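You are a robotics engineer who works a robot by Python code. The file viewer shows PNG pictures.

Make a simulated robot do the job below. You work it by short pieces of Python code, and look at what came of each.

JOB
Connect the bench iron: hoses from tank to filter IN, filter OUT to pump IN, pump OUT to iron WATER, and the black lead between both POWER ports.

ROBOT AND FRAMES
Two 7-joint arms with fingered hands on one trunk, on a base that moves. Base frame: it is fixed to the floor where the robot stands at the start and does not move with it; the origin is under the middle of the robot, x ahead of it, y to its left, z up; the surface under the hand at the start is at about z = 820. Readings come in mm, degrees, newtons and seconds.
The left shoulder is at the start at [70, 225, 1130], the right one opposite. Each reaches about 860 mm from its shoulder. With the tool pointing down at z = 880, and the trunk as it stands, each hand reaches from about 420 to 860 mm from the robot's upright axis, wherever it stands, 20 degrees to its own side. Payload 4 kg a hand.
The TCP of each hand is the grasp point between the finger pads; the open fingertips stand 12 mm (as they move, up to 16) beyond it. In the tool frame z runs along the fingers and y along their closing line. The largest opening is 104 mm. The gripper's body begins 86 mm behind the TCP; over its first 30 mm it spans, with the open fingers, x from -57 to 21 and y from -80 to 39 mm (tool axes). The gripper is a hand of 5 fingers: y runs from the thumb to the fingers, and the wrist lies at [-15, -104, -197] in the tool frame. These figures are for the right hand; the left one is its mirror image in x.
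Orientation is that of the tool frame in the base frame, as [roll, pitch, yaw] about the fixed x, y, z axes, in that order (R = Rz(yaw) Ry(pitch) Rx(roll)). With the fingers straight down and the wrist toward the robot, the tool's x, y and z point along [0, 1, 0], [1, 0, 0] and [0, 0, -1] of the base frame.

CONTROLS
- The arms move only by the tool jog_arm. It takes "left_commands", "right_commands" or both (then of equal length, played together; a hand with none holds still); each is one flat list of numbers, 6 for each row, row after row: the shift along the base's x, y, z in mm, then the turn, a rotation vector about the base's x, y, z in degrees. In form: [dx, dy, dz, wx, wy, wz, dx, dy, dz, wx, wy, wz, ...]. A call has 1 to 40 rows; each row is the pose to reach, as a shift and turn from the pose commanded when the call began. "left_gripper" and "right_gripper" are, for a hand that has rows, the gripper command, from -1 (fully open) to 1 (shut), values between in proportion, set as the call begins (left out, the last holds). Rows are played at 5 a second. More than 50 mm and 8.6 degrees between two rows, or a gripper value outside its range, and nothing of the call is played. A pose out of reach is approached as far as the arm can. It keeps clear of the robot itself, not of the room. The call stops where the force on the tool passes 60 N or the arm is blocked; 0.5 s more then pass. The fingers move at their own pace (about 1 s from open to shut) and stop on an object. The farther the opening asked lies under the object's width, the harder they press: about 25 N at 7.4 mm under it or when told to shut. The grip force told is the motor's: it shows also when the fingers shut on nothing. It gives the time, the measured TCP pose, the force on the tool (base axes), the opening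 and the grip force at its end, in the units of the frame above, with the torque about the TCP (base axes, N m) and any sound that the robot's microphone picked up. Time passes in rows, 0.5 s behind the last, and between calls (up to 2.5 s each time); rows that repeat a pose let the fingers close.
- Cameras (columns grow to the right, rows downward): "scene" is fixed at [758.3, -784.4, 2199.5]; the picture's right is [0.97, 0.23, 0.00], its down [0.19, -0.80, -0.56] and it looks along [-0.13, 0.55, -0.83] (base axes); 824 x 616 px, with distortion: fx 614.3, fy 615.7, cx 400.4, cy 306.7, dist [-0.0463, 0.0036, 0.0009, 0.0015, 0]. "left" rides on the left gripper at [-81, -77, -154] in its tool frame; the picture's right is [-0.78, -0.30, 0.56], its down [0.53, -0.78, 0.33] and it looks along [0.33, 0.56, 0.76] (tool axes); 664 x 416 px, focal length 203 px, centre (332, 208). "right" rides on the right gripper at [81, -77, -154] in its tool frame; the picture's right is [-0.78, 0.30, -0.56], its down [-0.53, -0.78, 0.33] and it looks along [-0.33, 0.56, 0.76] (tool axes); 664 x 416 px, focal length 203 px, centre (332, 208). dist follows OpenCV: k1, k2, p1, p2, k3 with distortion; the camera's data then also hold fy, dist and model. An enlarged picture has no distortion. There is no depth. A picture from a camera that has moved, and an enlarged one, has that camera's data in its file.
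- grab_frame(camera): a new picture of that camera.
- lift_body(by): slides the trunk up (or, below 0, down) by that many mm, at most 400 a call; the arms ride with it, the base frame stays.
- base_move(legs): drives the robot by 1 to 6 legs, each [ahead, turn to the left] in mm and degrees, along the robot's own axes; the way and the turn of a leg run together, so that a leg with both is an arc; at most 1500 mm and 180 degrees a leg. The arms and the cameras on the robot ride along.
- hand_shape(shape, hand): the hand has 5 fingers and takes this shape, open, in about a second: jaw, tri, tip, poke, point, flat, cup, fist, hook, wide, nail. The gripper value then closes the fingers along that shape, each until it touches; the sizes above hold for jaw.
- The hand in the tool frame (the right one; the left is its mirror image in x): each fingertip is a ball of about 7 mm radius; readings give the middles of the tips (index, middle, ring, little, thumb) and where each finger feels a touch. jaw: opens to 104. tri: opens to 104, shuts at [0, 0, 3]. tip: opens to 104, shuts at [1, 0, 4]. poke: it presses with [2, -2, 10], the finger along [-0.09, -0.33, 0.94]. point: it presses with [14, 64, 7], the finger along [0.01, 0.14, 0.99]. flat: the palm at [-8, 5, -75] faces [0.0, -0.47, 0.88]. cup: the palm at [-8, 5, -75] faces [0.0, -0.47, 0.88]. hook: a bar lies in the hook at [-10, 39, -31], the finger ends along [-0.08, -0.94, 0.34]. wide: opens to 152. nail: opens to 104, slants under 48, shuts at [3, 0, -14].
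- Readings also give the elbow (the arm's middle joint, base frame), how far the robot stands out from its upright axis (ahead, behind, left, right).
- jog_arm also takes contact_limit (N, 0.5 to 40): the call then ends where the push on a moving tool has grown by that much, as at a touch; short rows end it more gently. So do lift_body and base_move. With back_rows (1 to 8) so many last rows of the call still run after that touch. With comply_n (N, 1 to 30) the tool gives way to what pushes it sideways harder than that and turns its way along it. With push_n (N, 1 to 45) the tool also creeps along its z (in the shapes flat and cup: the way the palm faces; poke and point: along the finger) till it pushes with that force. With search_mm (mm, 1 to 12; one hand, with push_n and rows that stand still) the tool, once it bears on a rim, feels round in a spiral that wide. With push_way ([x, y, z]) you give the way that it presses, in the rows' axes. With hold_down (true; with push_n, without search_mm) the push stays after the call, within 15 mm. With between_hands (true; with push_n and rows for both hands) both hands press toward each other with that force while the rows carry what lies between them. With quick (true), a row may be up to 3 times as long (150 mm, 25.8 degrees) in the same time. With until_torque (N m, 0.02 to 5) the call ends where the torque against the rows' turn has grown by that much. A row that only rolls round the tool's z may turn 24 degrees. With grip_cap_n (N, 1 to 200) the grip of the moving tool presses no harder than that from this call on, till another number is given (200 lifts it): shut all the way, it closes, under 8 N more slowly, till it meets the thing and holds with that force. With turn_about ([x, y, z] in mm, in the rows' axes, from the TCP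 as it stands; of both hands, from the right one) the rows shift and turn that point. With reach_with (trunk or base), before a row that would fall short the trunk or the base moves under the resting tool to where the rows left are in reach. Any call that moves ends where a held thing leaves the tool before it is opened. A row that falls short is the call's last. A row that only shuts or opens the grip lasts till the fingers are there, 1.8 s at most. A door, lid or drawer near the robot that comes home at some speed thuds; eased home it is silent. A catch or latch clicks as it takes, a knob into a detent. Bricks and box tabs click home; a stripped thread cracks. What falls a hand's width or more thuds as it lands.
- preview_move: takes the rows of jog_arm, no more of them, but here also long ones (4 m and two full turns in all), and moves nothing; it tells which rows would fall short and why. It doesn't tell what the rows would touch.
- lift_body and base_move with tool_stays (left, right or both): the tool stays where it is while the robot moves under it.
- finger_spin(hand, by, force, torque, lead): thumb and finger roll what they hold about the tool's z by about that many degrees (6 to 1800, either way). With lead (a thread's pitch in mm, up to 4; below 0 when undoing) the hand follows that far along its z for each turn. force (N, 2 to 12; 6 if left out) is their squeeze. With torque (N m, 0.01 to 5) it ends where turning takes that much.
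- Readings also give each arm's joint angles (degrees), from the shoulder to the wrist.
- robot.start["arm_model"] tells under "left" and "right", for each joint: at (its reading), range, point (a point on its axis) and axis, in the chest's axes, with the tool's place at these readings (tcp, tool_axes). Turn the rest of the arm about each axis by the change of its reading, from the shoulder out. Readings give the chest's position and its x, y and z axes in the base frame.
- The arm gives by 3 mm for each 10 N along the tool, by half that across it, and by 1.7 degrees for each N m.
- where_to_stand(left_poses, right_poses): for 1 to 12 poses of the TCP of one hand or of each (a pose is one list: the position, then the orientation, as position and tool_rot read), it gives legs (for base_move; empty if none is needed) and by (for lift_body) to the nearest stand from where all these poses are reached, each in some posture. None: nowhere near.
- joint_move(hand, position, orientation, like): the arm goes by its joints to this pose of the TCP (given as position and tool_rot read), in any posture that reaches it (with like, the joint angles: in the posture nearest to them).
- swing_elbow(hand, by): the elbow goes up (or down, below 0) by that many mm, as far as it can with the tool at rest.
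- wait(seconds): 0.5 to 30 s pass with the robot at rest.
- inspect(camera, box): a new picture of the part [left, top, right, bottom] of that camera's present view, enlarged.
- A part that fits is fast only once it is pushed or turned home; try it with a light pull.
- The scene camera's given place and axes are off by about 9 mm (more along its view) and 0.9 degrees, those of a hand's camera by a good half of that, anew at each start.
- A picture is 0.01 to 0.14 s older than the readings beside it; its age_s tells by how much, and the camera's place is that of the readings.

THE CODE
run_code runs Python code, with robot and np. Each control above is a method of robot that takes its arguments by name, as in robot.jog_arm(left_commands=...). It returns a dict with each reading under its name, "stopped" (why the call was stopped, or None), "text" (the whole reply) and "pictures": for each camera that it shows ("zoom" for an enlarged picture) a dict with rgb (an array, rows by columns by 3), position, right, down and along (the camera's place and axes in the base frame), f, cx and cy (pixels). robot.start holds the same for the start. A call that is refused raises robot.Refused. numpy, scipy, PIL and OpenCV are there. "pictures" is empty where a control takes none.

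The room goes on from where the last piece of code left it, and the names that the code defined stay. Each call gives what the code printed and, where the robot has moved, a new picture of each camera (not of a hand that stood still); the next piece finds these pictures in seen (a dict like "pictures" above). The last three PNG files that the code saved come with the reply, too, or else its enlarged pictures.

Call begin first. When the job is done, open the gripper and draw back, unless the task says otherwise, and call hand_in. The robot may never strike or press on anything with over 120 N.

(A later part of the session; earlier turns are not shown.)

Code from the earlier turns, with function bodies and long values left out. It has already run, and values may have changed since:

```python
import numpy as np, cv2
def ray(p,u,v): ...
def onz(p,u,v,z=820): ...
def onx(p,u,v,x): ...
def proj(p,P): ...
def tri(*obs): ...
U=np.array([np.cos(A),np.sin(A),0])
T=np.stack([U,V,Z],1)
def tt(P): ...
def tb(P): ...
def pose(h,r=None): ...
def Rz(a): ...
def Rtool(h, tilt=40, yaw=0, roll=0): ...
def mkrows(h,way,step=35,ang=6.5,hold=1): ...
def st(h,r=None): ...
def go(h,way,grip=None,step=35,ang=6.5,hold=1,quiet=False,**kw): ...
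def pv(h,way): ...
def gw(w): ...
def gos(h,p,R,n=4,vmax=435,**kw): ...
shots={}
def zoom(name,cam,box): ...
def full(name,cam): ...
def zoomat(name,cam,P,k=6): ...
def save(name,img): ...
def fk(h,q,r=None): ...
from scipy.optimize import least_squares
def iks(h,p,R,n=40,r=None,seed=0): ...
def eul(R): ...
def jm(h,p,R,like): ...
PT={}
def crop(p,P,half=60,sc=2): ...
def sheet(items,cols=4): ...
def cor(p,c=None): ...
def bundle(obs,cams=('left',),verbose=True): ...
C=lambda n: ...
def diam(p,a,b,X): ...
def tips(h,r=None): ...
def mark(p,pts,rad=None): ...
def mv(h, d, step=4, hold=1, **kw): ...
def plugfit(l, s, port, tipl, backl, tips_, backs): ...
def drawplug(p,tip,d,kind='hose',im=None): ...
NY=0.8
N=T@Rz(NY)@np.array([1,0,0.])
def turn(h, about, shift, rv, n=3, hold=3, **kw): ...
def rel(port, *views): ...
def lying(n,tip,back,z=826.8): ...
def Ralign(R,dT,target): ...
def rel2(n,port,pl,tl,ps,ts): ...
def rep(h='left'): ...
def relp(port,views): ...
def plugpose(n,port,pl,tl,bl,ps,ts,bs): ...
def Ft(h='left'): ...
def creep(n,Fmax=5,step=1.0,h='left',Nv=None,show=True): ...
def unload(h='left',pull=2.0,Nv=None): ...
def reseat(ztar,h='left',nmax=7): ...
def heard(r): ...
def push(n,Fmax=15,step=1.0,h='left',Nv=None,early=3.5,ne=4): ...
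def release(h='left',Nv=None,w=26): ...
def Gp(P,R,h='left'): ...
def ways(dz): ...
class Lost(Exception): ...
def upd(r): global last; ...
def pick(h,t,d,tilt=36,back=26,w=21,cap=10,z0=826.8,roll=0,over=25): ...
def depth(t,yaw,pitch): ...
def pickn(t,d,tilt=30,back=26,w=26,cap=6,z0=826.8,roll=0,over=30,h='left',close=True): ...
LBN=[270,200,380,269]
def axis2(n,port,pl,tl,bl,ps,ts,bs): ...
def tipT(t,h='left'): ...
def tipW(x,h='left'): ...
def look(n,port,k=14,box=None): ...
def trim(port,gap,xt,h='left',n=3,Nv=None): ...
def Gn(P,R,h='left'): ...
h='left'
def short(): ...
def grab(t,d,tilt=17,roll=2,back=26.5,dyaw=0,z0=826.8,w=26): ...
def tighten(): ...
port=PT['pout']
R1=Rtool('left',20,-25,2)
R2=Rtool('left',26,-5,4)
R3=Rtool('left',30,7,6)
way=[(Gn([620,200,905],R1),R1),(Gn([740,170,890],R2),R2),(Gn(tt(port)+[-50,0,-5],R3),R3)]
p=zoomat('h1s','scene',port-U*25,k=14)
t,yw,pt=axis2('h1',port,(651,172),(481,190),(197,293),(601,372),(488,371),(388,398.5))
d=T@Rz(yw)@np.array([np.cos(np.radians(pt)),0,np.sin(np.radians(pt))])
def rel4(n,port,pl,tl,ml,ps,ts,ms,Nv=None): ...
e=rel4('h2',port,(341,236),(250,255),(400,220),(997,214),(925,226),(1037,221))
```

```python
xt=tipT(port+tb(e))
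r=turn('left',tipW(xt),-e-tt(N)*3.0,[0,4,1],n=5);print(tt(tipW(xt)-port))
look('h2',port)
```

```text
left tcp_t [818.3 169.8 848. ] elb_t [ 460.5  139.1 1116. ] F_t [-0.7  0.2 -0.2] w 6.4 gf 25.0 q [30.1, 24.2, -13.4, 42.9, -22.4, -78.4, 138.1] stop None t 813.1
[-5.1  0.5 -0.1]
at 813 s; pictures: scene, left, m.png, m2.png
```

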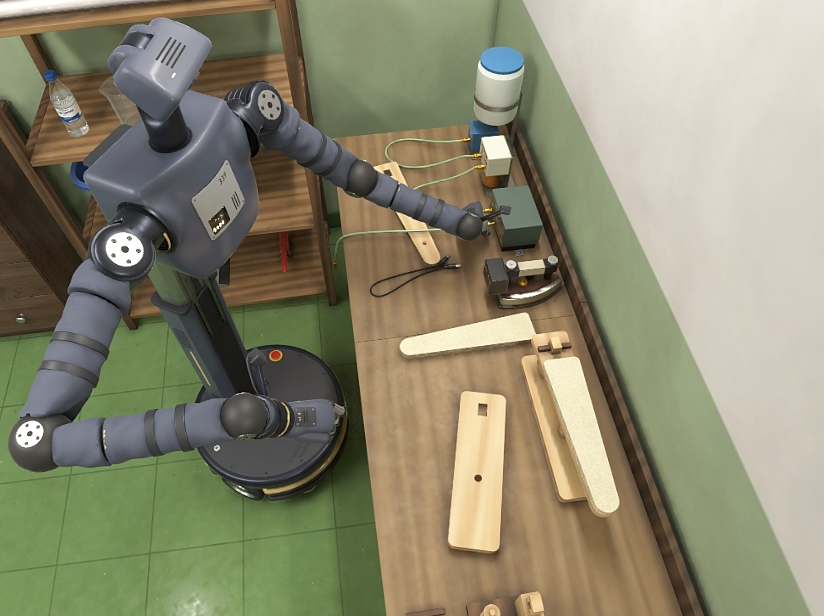

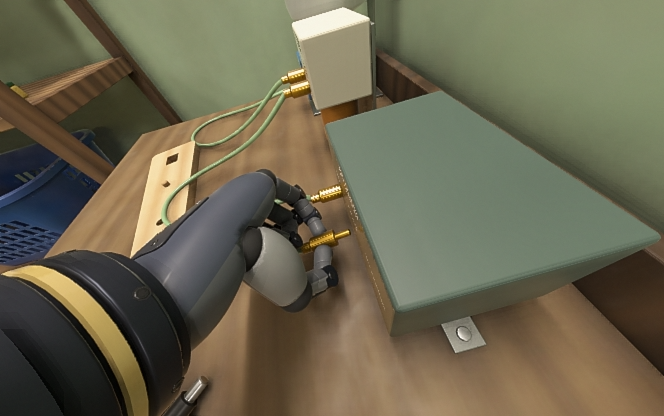

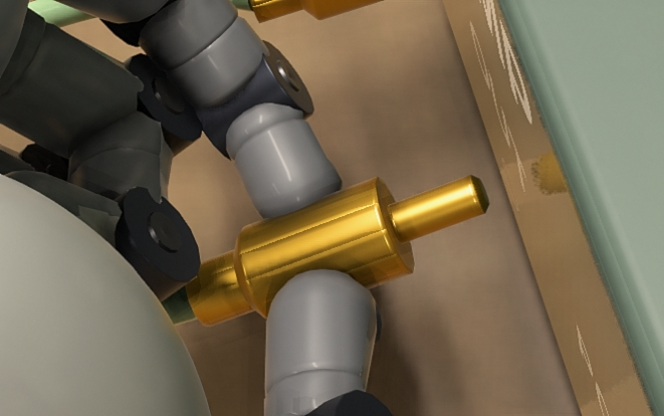

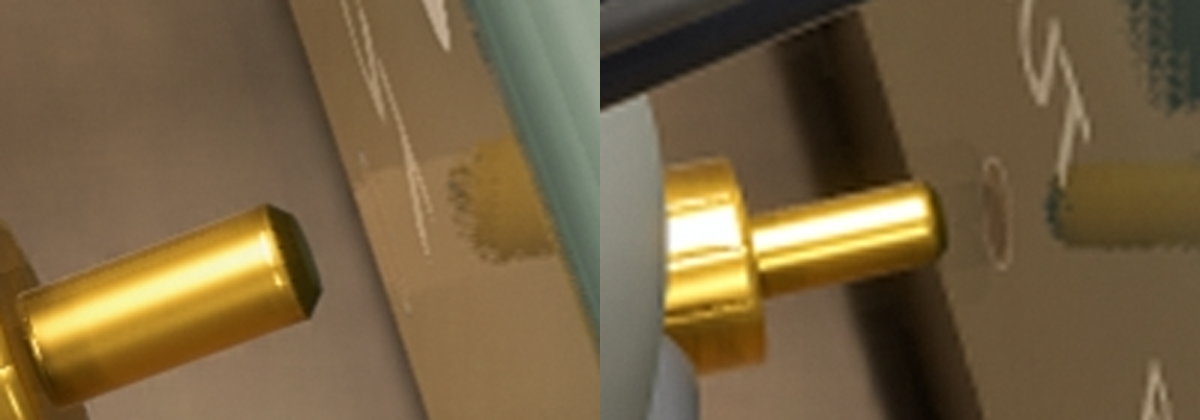

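```python
e=rel4('h2',port,(385,233),(307,258),(457,210),(997,214),(941,219),(1052,211))
xt=tipT(port+tb(e))
r=turn('left',tipW(xt),-e-tt(N)*2.5,[0,7,0],n=6);print(tt(tipW(xt)-port));rep()
look('h2',port)
```

```text
tip-port [-3.9  0.2 -0.4] res [ 0.4 -1.1  1.3  0.6  0.1  0.7 -0.7 -0.6] sd [0.1 0.3 0.4]
left tcp_t [818.9 169.8 853. ] elb_t [ 469.7  124.8 1131.6] F_t [-0.9 -0.1 -0.6] w 6.4 gf 24.7 q [34.6, 23.9, -13.0, 37.9, -20.1, -80.6, 130.8] stop None t 815.1
[-1.3  0.2  1.5]
   tips [-3.6, 9.0, -12.7] [-1.9, -12.9, -15.2] touch [(0, [-2.5, 6.3, -13.3]), (4, [-2.9, -9.1, -14.2])] z [np.float64(867.2), np.float64(866.2)]
at 816 s; pictures: scene, left, m.png, m2.png
```

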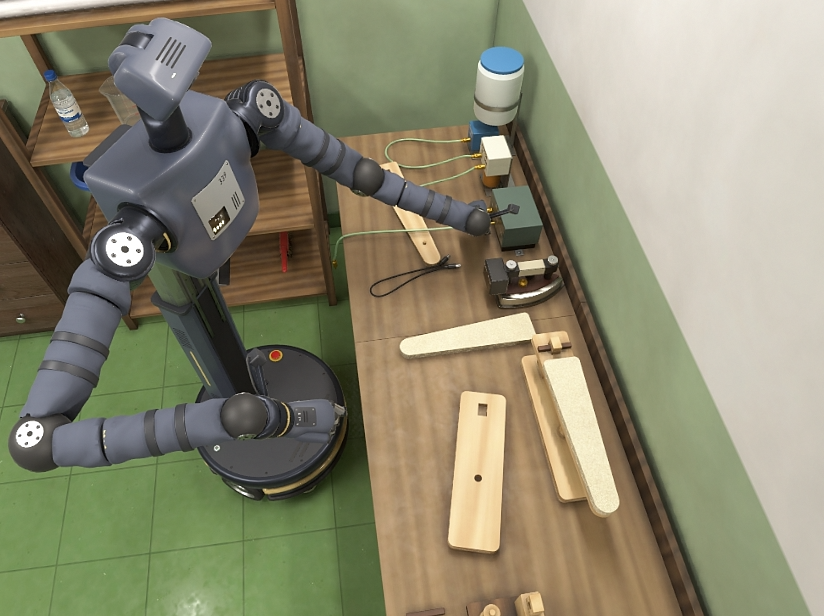

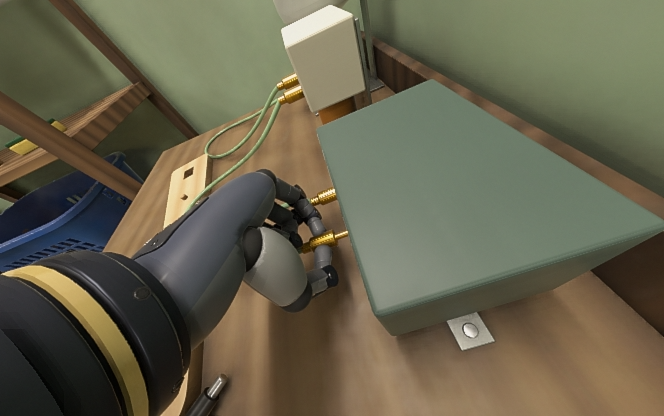

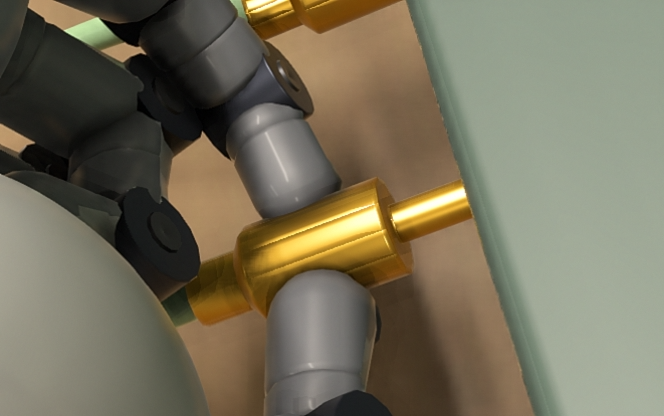

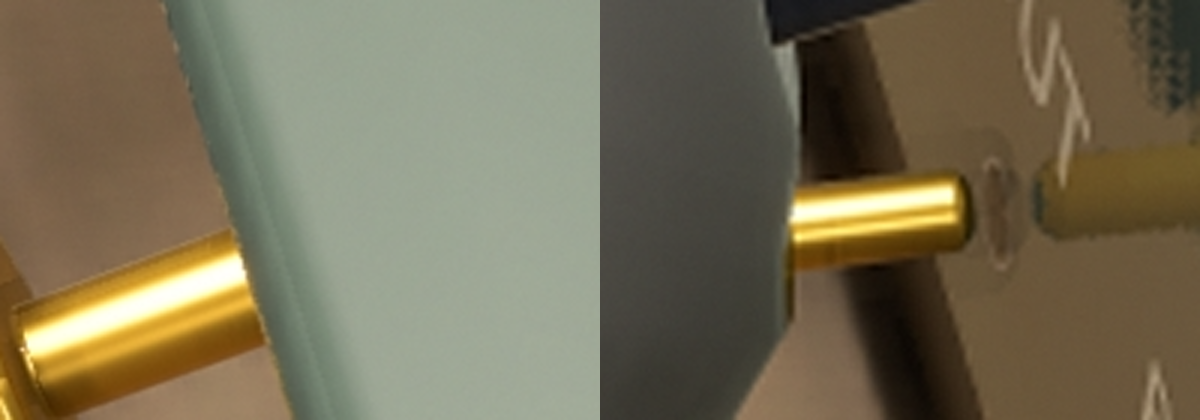

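```python
e=rel4('h2',port,None,None,None,(997,214),(966,209),(1038,201))
r=mv('left',[0,0.1,-0.9],step=1,hold=2,quiet=True)
ok=push(28,ne=7);print(ok)
```

```text
tip-port [-2.6 -0.7  1.6] res [-0. -0.  0.  0.] sd [0.2 0.4 0.5]
0 [ 1.5 -0.6 -1.5] F [-0.4  0.  -0.3] w 6.4 gf 24.8  
1 [ 2.4 -0.3 -3. ] F [-0.  -0.  -0.6] w 6.4 gf 25.0  
2 [ 3.2 -1.  -1. ] F [-0.7 -0.2 -0.6] w 6.4 gf 24.9  
3 [ 4.3  0.8 -2.9] F [-0.8 -0.3 -0.1] w 6.4 gf 25.2  
4 [ 5.4 -0.3 -1.6] F [-1.1  0.7 -0.6] w 6.4 gf 25.1  
5 [ 7.1  1.  -2. ] F [-2.2  1.3 -0.5] w 6.4 gf 25.2  
6 [ 6.9  0.9 -0.9] F [-3.1  0.2 -0.5] w 6.4 gf 24.5  
7 [ 8.1  1.3 -2.6] F [-3.3  0.4 -0. ] w 6.4 gf 24.7  
8 [ 8.6  1.3 -2.7] F [-4.7  0.5 -0.1] w 6.4 gf 25.4  
9 [ 6.7  0.9 -2. ] F [-4.7  0.7  0.4] w 6.4 gf 24.7  
10 [10.5  1.7 -0.6] F [-3.6 -0.6  0. ] w 6.4 gf 24.6  
11 [10.7  1.8 -0.6] F [-3.7 -0.6 -0. ] w 6.4 gf 25.5  
12 [11.   1.7 -0.9] F [-5.8 -0.7  1.2] w 6.5 gf 24.7  
13 [11.7  1.1 -2.3] F [-8.6 -0.6  0.8] w 6.5 gf 24.8  
14 [11.2  1.5 -0.7] F [-9.4 -0.5  0.8] w 6.5 gf 25.0  
15 [11.7  1.6 -0.7] F [-10.   -0.2   0.8] w 6.6 gf 25.1  
16 [13.   1.  -1.7] F [-11.8  -0.6   1.4] w 6.6 gf 25.0  
17 [13.3  0.9 -1.7] F [-12.6  -0.7   1.9] w 6.6 gf 25.0  
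18 [14.2  1.  -1.4] F [-13.   -0.6   0.7] w 6.7 gf 24.8  
19 [17.7  0.1 -1.1] F [-9.4 -0.5 -0. ] w 6.6 gf 25.1  ['heard: snap']
20 [17.3  1.9 -1.4] F [-9.8 -0.7  1.2] w 6.7 gf 25.0  
21 [17.3  1.9 -1.4] F [-9.8 -1.   1. ] w 6.7 gf 24.9  
22 [17.6  1.7 -1.7] F [-14.5  -2.4   1.6] w 7.0 gf 24.7  
True
at 843 s; pictures: scene, left, m0.png
```

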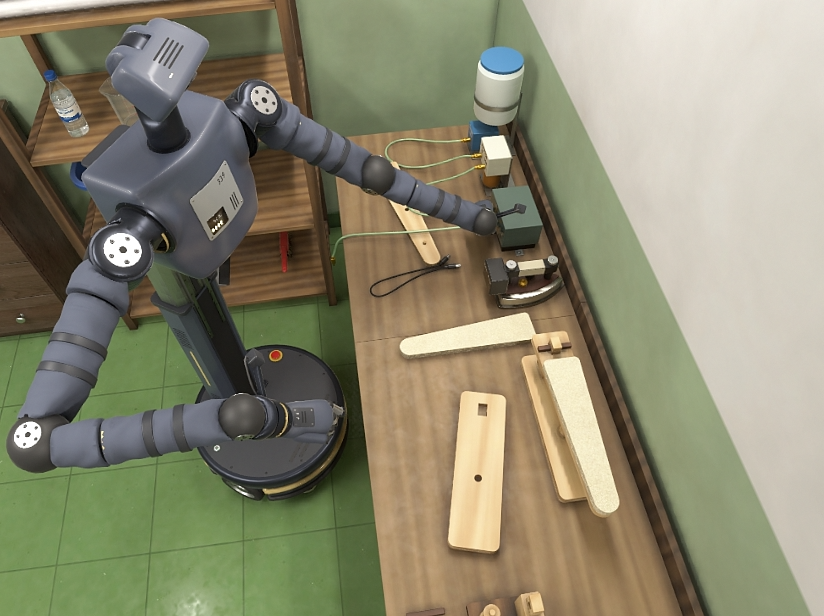

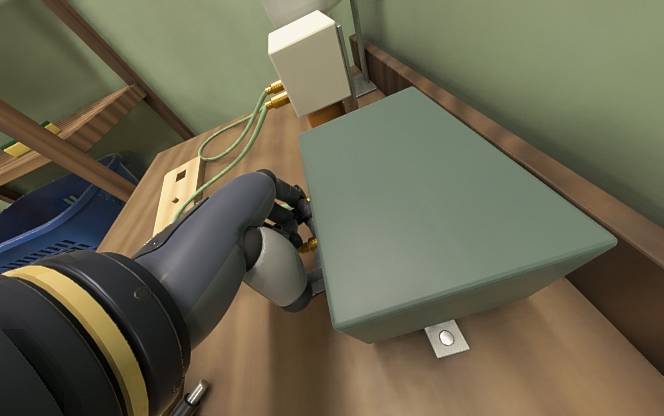

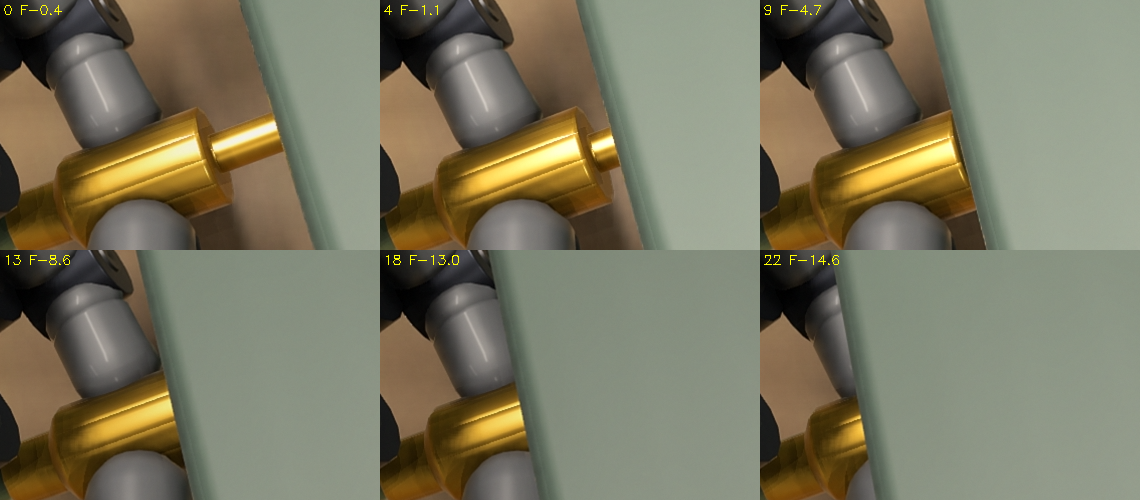

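```python
release(w=22)
R=Rtool('left',20,-50)
r=go('left',[(tb([760,170,930]),None),(tb([660,300,1000]),R)],step=20);short()
p=zoomat('a','scene',port-U*25,k=14);save('m',p['rgb'])
p=zoomat('b','scene',tb([560,130,820]),k=4);save('m2',p['rgb'])
```

```text
[-0.4 -0.2  0.1] [-9.6 -0.2  1.5] 
[-1.7 -2.5  1.4] [-4.8 -1.1 -0.4] 
[-1.1 -2.3  1.4] [ 0.1 -1.7 -0.3] 
[-1.2 -2.2  1.6] [ 3.7 -0.8 -0.5] 
left tcp_t [813.2 171.4 891.9] elb_t [ 461.9  156.9 1124.1] F_t [ 0.7 -1.3  0.5] w 22.5 gf 0.0 q [30.3, 27.3, -12.8, 52.0, -16.9, -89.5, 127.2] stop None t 851.4
left tcp_t [ 662.2  299.  1000. ] elb_t [ 245.3  412.6 1223.7] F_t [-0.4 -0.5 -0.1] w 22.5 gf 0.0 q [-50.9, 47.7, 39.7, 113.1, 27.4, -54.7, 84.0] stop None t 854.7
at 855 s; pictures: scene, left, m.png, m2.png
```

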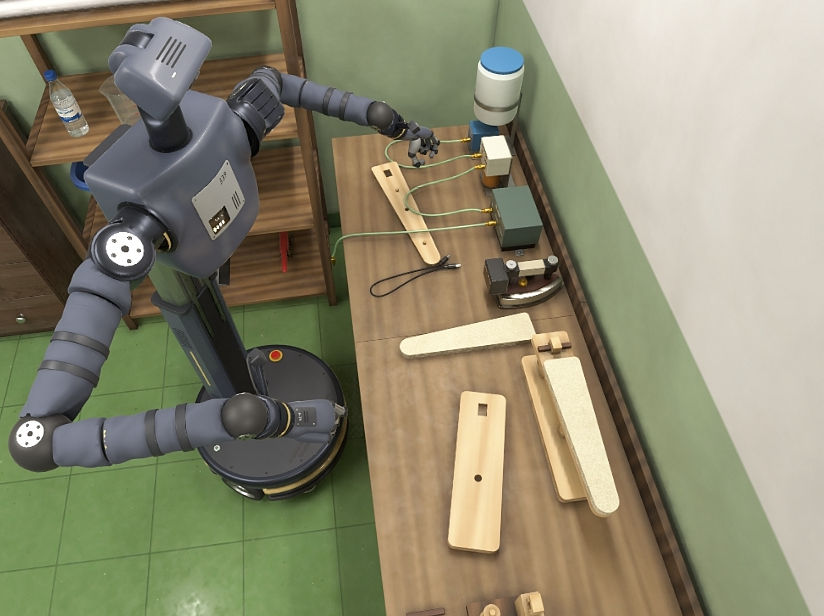

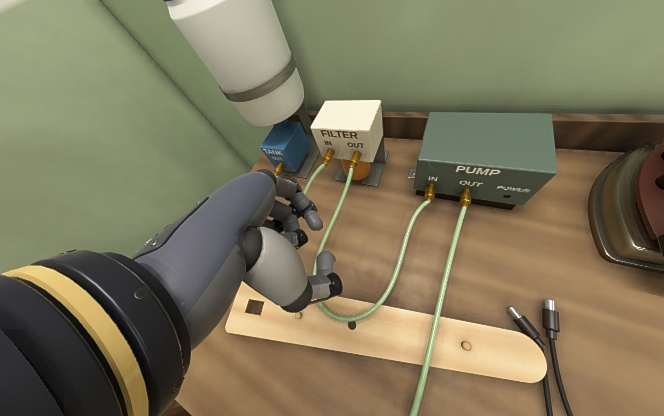

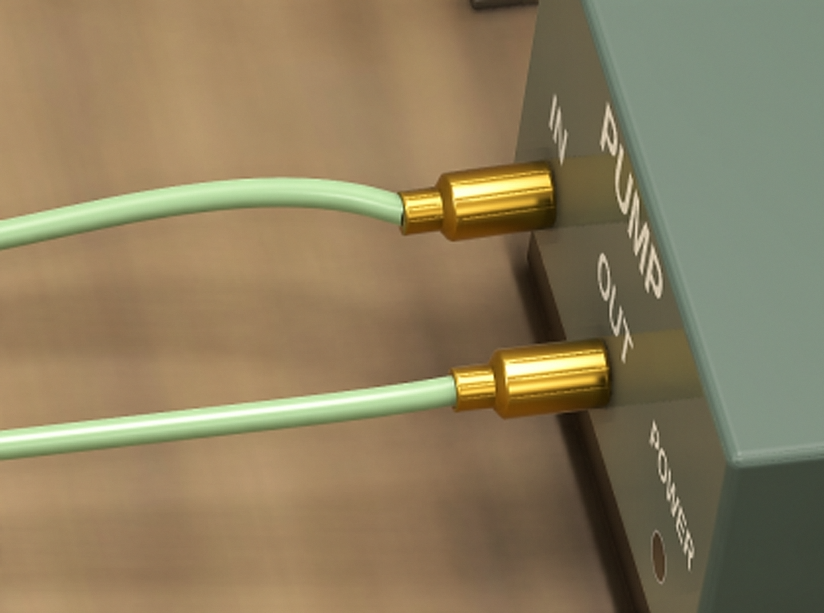

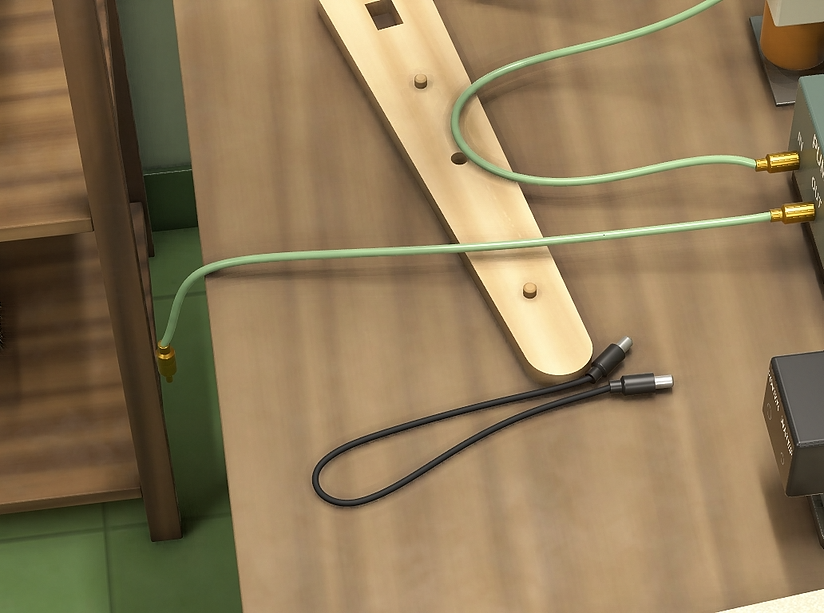

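```python
for q in [(225,264),(270,257),(330,253),(400,250)]: print(q,[tt(onz(C('b'),*q,z)) for z in (824,832)])
for yw_ in (-180,-170,0):
    R=Rtool('left',0,yw_);print(yw_,[np.round(q) for q in iks('left',Gn([450,190,828],R),R,n=12)])
R1=Rtool('left',5,-110);R2=Rtool('left',0,-175)
way=[(Gn([560,220,960],R1),R1),(Gn([455,190,880],R2),R2),(Gn([455,190,828],R2),R2)]
pv('left',way)
```

```text
(225, 264) [array([414.6, 209. , 824. ]), array([414.6, 201.9, 832. ])]
(270, 257) [array([448.5, 211.5, 824. ]), array([448.3, 204.4, 832. ])]
(330, 253) [array([493.3, 209.5, 824. ]), array([492.9, 202.5, 832. ])]
(400, 250) [array([545.5, 205.6, 824. ]), array([544.8, 198.6, 832. ])]
-180 [array([ -3.,  82., -70.,  96.,   7.,  18.,  26.]), array([ 62.,  16., 145.,  96., -61., -89., 165.]), array([  19.,   82.,  -95.,   96., -160.,  -18., -165.]), array([ -28.,   11.,   40.,   96.,   63.,  -87., -101.]), array([ 147.,  103.,  147.,   96.,  158.,  -19., -130.])]
-170 [array([ -4.,  82., -71.,  98.,  38.,  16.,   3.]), array([ 61.,  17., 147.,  98., -55., -90., 170.]), array([ -17.,   81.,  -56.,   98., -150.,  -14., -170.]), array([-29.,   8.,  42.,  98.,  62., -82., -95.]), array([156., 100., 131.,  98.,  24.,  14.,  15.]), array([-21.,  81., -52.,  98.,  26.,  14.,  13.])]
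0 [array([ 68., -21., 147., 109., -23.,  -9., -12.]), array([ -26.,   32.,  -12.,  109.,   -0., -105.,  142.]), array([-23.,  -8.,  20., 109., 144.,  91., -79.]), array([ 68., -21., 147., 109., 157.,   9., 168.]), array([  36.,   62., -103.,  109., -138.,   85.,   11.]), array([-25.,  -1.,  14., 109., -30., -96., 107.])]
every row is in reach
left fingertips at the last pose, as now bent (base frame): [[363.0, 324.0, 827.0], [362.0, 349.0, 862.0], [376.0, 360.0, 870.0], [385.0, 365.0, 876.0], [345.0, 358.0, 829.0]]
at 855 s; pictures: scene
```

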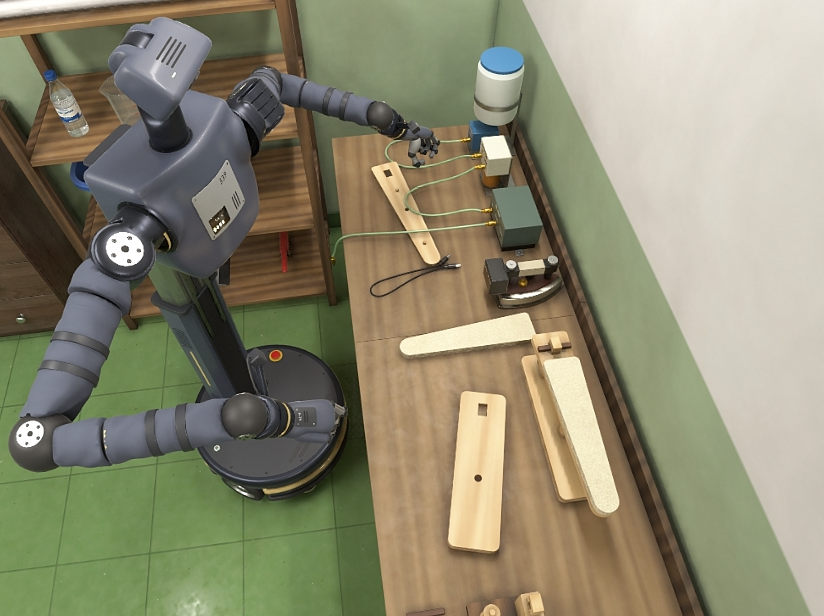

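```python
R2=Rtool('left',0,-180)
r=gos('left',Gn([560,220,960],R1),R1,n=2,step=25,vmax=445);short()
r=gos('left',Gn([445,202,875],R2),R2,n=3,step=25,vmax=445);short()
p=zoom('a','left',[255,180,425,286]);save('m',mark(p,[tb([448,211.5,824]),tb([448,204.4,832]),tb([448,197.3,840])]))
p=zoomat('b2','scene',tb([450,200,830]),k=7);save('m2',p['rgb'])
```

```text
left tcp_t [611.8 260.9 973. ] elb_t [ 202.   398.1 1203.5] F_t [-1.   0.1  0. ] w 22.5 gf 0.0 q [-51.4, 39.0, 39.7, 115.9, 39.0, -45.4, 42.3] stop None t 856.1
left tcp_t [558.  220.1 944. ] elb_t [ 189.   392.7 1205.1] F_t [ 0.5  0.1 -0.4] w 22.5 gf 0.1 q [-53.0, 37.4, 35.8, 117.6, 53.2, -43.6, 4.0] stop None t 857.6
left tcp_t [522.3 214.5 917.7] elb_t [ 173.6  387.3 1195.1] F_t [-0.5 -0.4  0.1] w 22.5 gf 0.2 q [-53.2, 34.9, 34.9, 112.8, 73.7, -45.0, -35.5] stop None t 858.8
left tcp_t [484.5 207.7 888.8] elb_t [ 188.   398.8 1206.9] F_t [ 0.9 -0.4  0.8] w 22.5 gf 0.1 q [-54.1, 37.9, 30.1, 107.7, 88.2, -49.3, -67.1] stop None t 860.1
left tcp_t [447.7 201.9 860.6] elb_t [ 203.1  396.3 1205.8] F_t [-0.3 -1.3 -0.4] w 22.5 gf 0.2 q [-52.4, 40.7, 23.5, 104.3, 91.1, -56.0, -88.7] stop None t 861.3
at 861 s; pictures: scene, left, m.png, m2.png
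```

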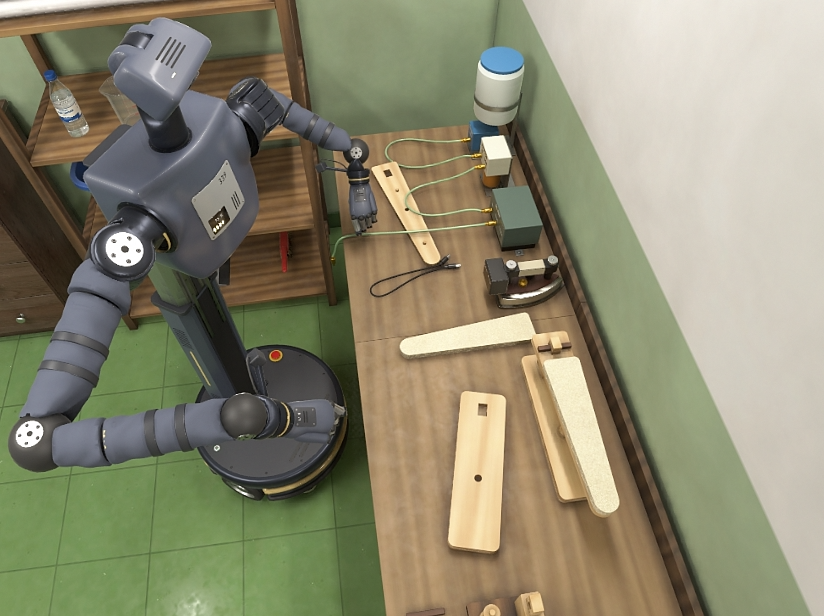

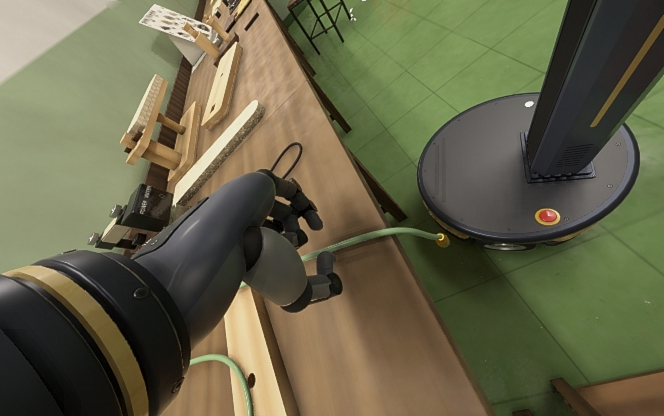

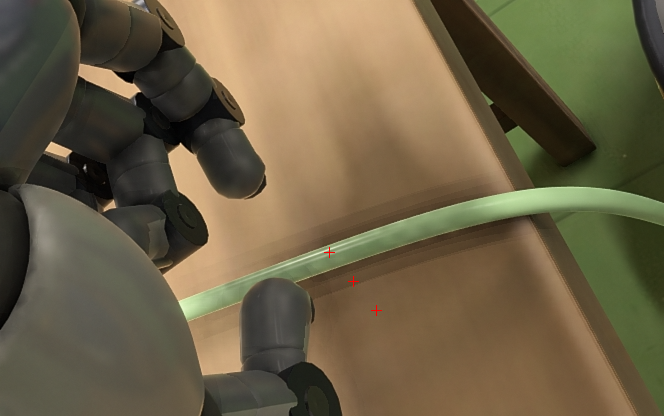

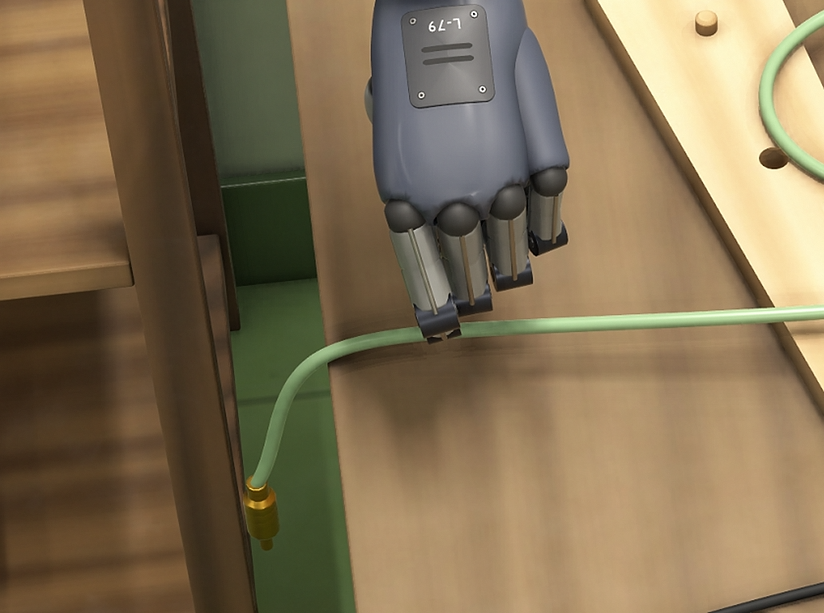

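```python
r=go('left',[(Gn([441,204.5,845],R2),R2),(Gn([441,204.5,831.5],R2),R2)],step=5,hold=3,contact_limit=3);rep()
r=mv('left',[0,0,0],hold=10,grip=1,grip_cap_n=4);rep()
save('m',zoom('tmp','left',LBN)['rgb'])
r=mv('left',[0,0,0],hold=4,grip=1,grip_cap_n=6,quiet=True)
r=mv('left',[4,0,25],step=4,hold=2);rep()
save('m2',zoom('tmp','left',LBN)['rgb'])
```

```text
left tcp_t [443.7 203.7 816.7] elb_t [ 209.9  384.4 1177.8] F_t [ 0.1  0.1 -0.1] w 22.5 gf 0.1 q [-46.8, 38.5, 17.9, 96.2, 90.5, -54.7, -94.4] stop None t 864.0
   tips [-1.8, 19.2, -13.0] [-2.8, -18.7, -15.0] touch [] z [np.float64(829.7), np.float64(831.7)]
left tcp_t [443.7 203.6 816.7] elb_t [ 209.9  384.4 1177.8] F_t [ 0.2 -0.2  0. ] w 0.2 gf 3.7 q [-46.8, 38.5, 17.9, 96.2, 90.4, -54.7, -94.4] stop None t 867.2
   tips [-4.9, 4.9, -13.3] [-3.7, -10.8, -15.5] touch [] z [np.float64(830.0), np.float64(832.2)]
left tcp_t [447.4 203.9 841. ] elb_t [ 207.2  389.9 1192.4] F_t [-0.4  0.2  0.1] w 0.2 gf 5.8 q [-49.5, 39.9, 21.0, 100.2, 90.9, -55.7, -91.4] stop None t 870.3
   tips [-5.7, 3.4, -12.4] [-3.7, -10.8, -15.5] touch [] z [np.float64(853.4), np.float64(856.5)]
at 871 s; pictures: scene, left, m.png, m2.png
```

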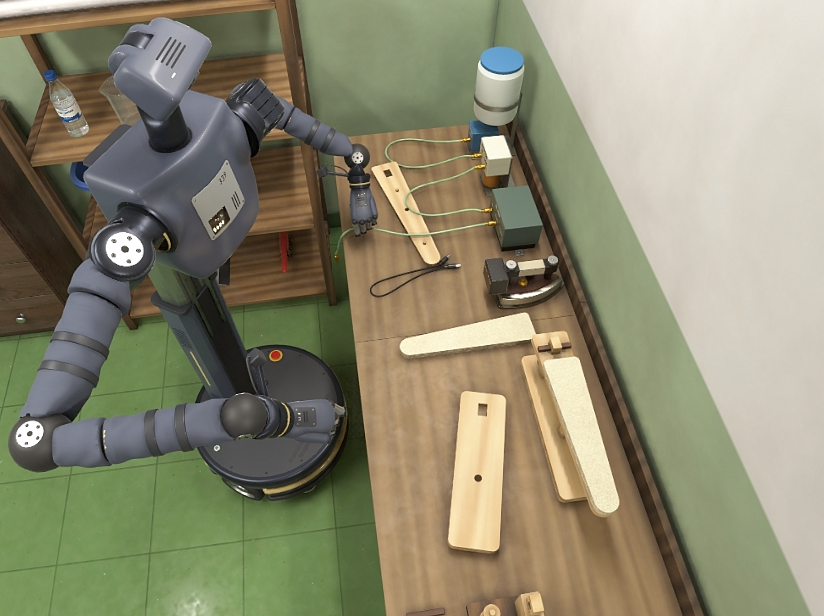

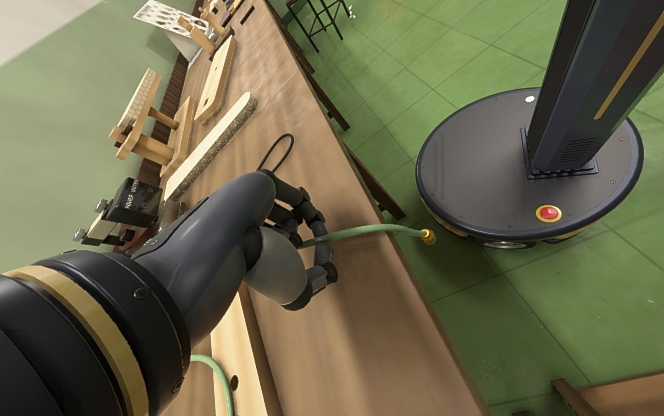

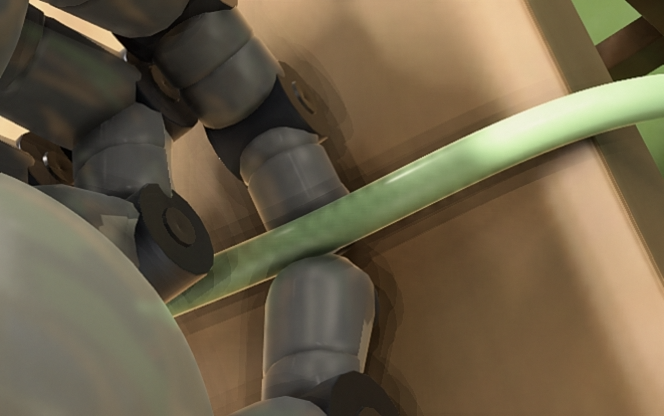

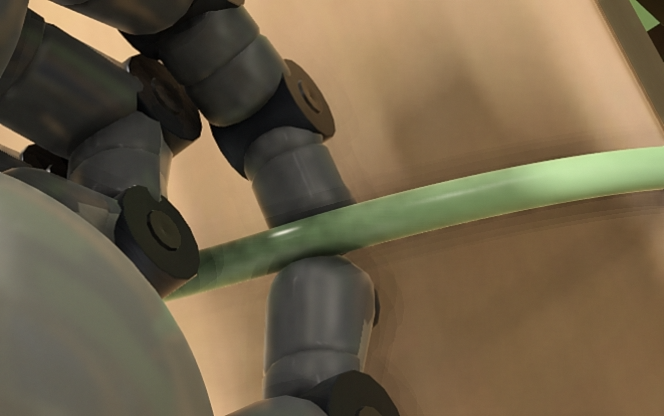

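```python
Ra=Rtool('left',0,-175);Rb=Rtool('left',0,-150);Rc=Rtool('left',0,-100);Rd=Rtool('left',0,-65)
w1=[(Gn([475,190,950],Ra),Ra),(Gn([515,160,1020],Rb),Rb)]
w2=[(Gn([570,70,1025],Rc),Rc),(Gn([605,-25,1020],Rd),Rd)]
pv('left',w1+w2)
r=go('left',w1,step=6,ang=2.5,hold=3);short();rep()
p=zoomat('b2','scene',tb([480,150,900]),k=4);save('m2',p['rgb'])
```

```text
every row is in reach
left fingertips at the last pose, as now bent (base frame): [[577.0, 197.0, 1019.0], [564.0, 202.0, 1065.0], [549.0, 212.0, 1071.0], [540.0, 219.0, 1076.0], [566.0, 187.0, 1021.0]]
left tcp_t [ 517.4  161.3 1005.3] elb_t [ 198.4  388.9 1194.7] F_t [ 0.1  0.1 -0.2] w 0.2 gf 6.1 q [-49.8, 37.4, 42.0, 127.3, 74.2, -63.1, -36.3] stop None t 878.2
   tips [-5.7, 3.4, -12.4] [-3.7, -10.8, -15.5] touch [] z [np.float64(1017.7), np.float64(1020.8)]
at 879 s; pictures: scene, left, m2.png
```

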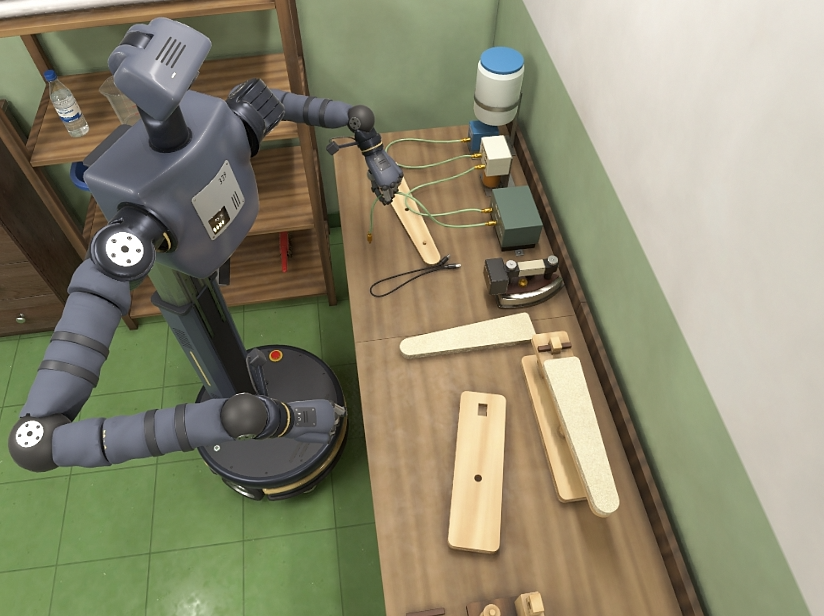

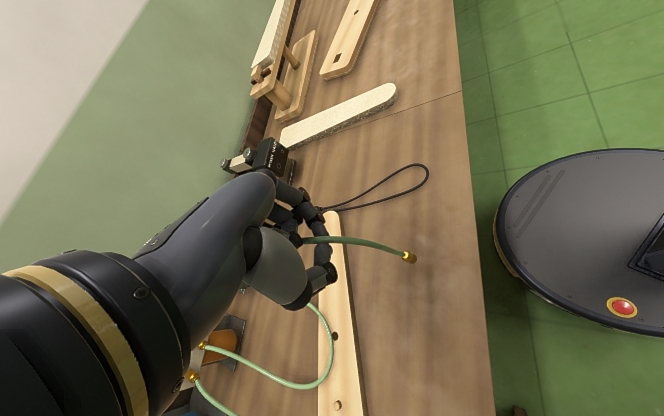

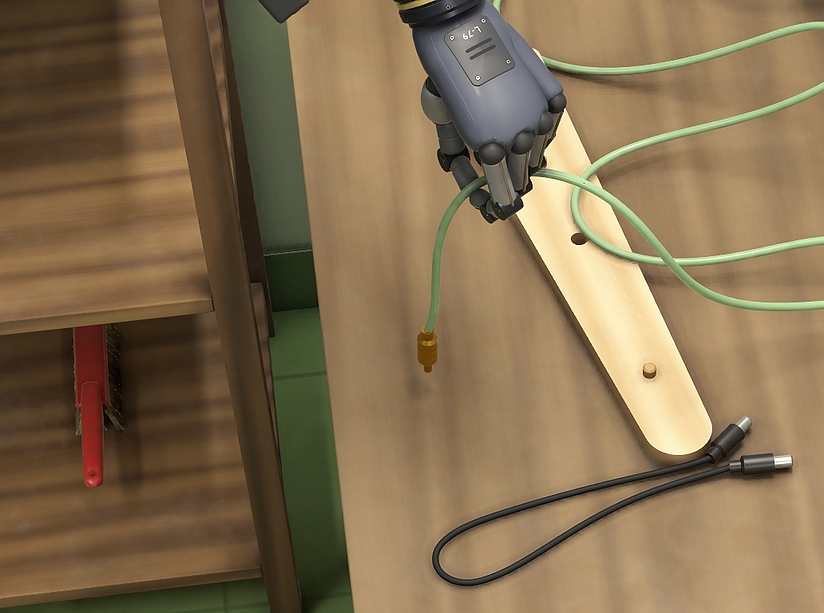

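```python
w2=[(Gn([570,70,1030],Rc),Rc),(Gn([615,-40,1025],Rd),Rd)]
r=go('left',w2,step=7,ang=2.5,hold=5);short();rep()
p=zoomat('b2','scene',tb([620,-20,900]),k=4);save('m2',p['rgb'])
p=full('bl','left')
```

```text
Traceback (most recent call last):
  File "code153", line 2, in <module>
    r=go('left',w2,step=7,ang=2.5,hold=5);short();rep()
  File "code4", line 35, in go
    assert len(rows)<=40,len(rows)
           ^^^^^^^^^^^^^
AssertionError: 43
at 879 s; pictures: none, as the robot has not moved
```

```python
r=go('left',w2[:1],step=7,ang=2.5,hold=0);short()
r=go('left',w2[1:],step=7,ang=2.5,hold=8);short();rep()
p=zoomat('b2','scene',tb([620,-20,900]),k=4);save('m2',p['rgb'])
p=full('bl','left')
```

```text
left tcp_t [ 569.6   71.1 1015.9] elb_t [ 247.9  279.1 1084.2] F_t [-0.2  0.1 -0.7] w 0.2 gf 5.9 q [-19.9, 24.1, 15.8, 136.8, 14.0, -85.1, 26.0] stop None t 885.8
left tcp_t [ 613.8  -36.5 1010.6] elb_t [ 325.5  125.7 1050.8] F_t [ 0.2 -0.  -0.4] w 0.2 gf 6.2 q [7.8, 9.8, -9.3, 118.7, -23.7, -107.0, 55.3] stop None t 891.0
   tips [-5.7, 3.4, -12.4] [-3.7, -10.8, -15.5] touch [] z [np.float64(1023.0), np.float64(1026.1)]
at 892 s; pictures: scene, left, m2.png
```

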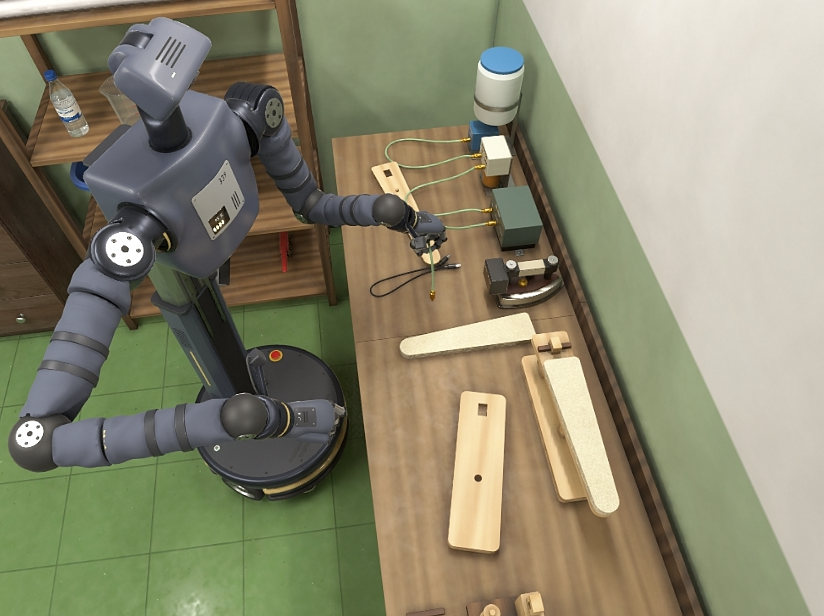

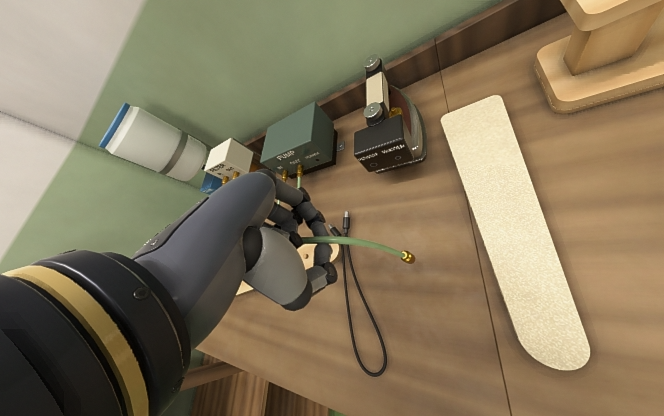

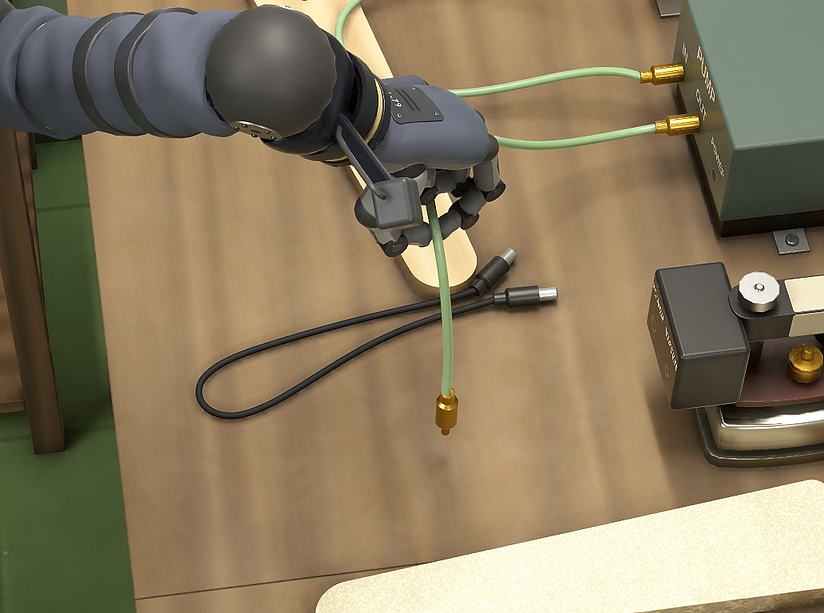

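```python
X,e=tri((C('b2'),446,394),(C('bl'),404,256));print(tt(X),e)
X,e=tri((C('b2'),446,412),(C('bl'),409,258));print(tt(X),e)
```

```text
[619.8 -77.2 901.5] [0.3, 0.3]
[620.1 -78.9 883.4] [0.5, 0.5]
at 892 s; pictures: none, as the robot has not moved
```

```python
Re=Rtool('left',0,-60)
P0=np.array([640,-52,988.])
w1=[(Gn(P0+[0,0,20],Rd),Rd),(Gn(P0,Rd),Rd),(Gn(P0+[-35,18,-12],Rd),Rd),(Gn(P0+[-70,42,-45],Re),Re)]
w2=[(Gn(P0+[-100,72,-90],Re),Re),(Gn(P0+[-115,97,-137],Re),Re)]
pv('left',w1+w2)
r=go('left',w1,step=5,ang=2.5,hold=0);short()
r=go('left',w2,step=5,ang=2.5,hold=4);short();rep()
p=zoomat('b2','scene',tb([620,-20,850]),k=4);save('m2',p['rgb'])
```

```text
every row is in reach
left fingertips at the last pose, as now bent (base frame): [[479.0, 234.0, 849.0], [465.0, 238.0, 895.0], [449.0, 247.0, 901.0], [440.0, 253.0, 906.0], [468.0, 224.0, 852.0]]
left tcp_t [570.9  -7.3 929.2] elb_t [ 272.9  173.2 1044.4] F_t [ 0.8  0.4 -1. ] w 0.2 gf 6.1 q [-5.4, 11.8, -11.8, 116.7, -25.6, -97.7, 69.6] stop None t 899.0
left tcp_t [521.8  46.5 835.4] elb_t [ 208.5  226.3 1060.3] F_t [ 0.1 -0.1 -0.1] w 0.2 gf 6.5 q [-19.7, 14.3, -10.5, 110.7, -26.5, -80.6, 79.7] stop None t 904.9
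   tips [-5.7, 3.4, -12.4] [-3.7, -10.8, -15.5] touch [] z [np.float64(847.8), np.float64(850.9)]
at 905 s; pictures: scene, left, m2.png
```

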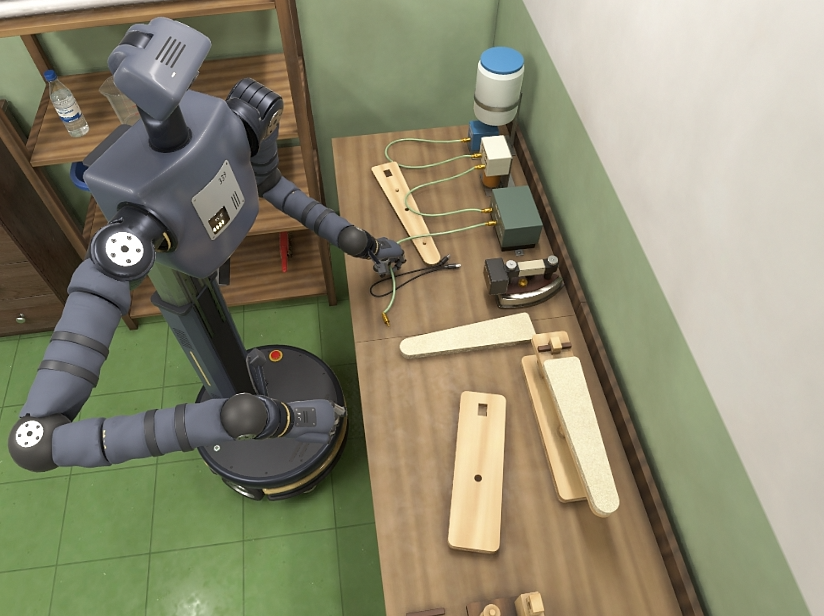

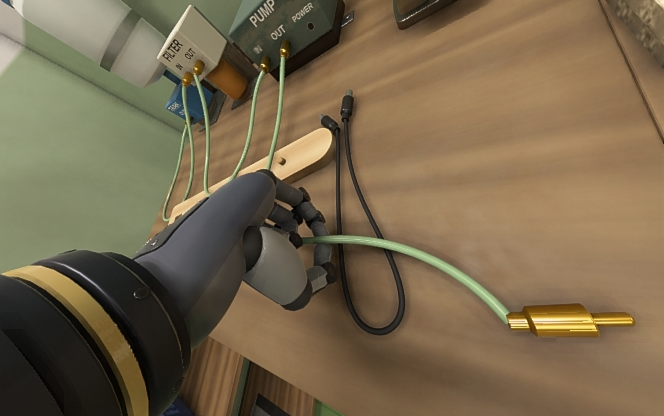

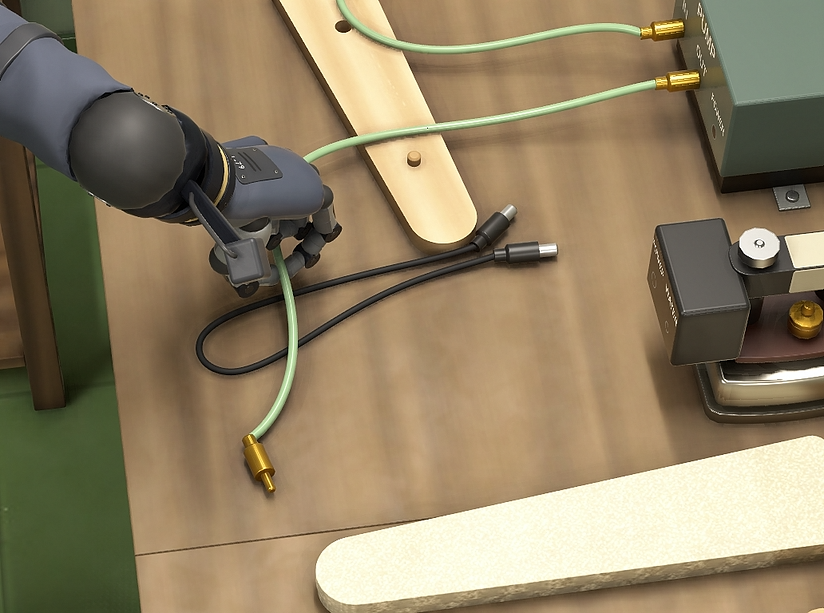

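```python
Rf=Rtool('left',6,-30)
w1=[(Gn([615,50,856],Rf),Rf)]
pv('left',w1)
r=go('left',w1,step=4,ang=2,hold=4);short();rep()
p=zoomat('b2','scene',tb([620,-20,850]),k=4);save('m2',p['rgb'])
```

```text
every row is in reach
left fingertips at the last pose, as now bent (base frame): [[560.0, 274.0, 855.0], [541.0, 271.0, 900.0], [522.0, 271.0, 904.0], [511.0, 271.0, 907.0], [555.0, 259.0, 857.0]]
left tcp_t [616.8  51.9 842. ] elb_t [ 288.7  168.4 1048.7] F_t [ 0.1  0.1 -0.1] w 0.2 gf 5.8 q [-2.3, 12.3, -6.0, 95.4, -25.5, -91.5, 99.1] stop None t 910.6
   tips [-5.7, 3.4, -12.4] [-2.4, -11.0, -14.4] touch [] z [np.float64(854.9), np.float64(856.6)]
at 911 s; pictures: scene, left, m2.png
```

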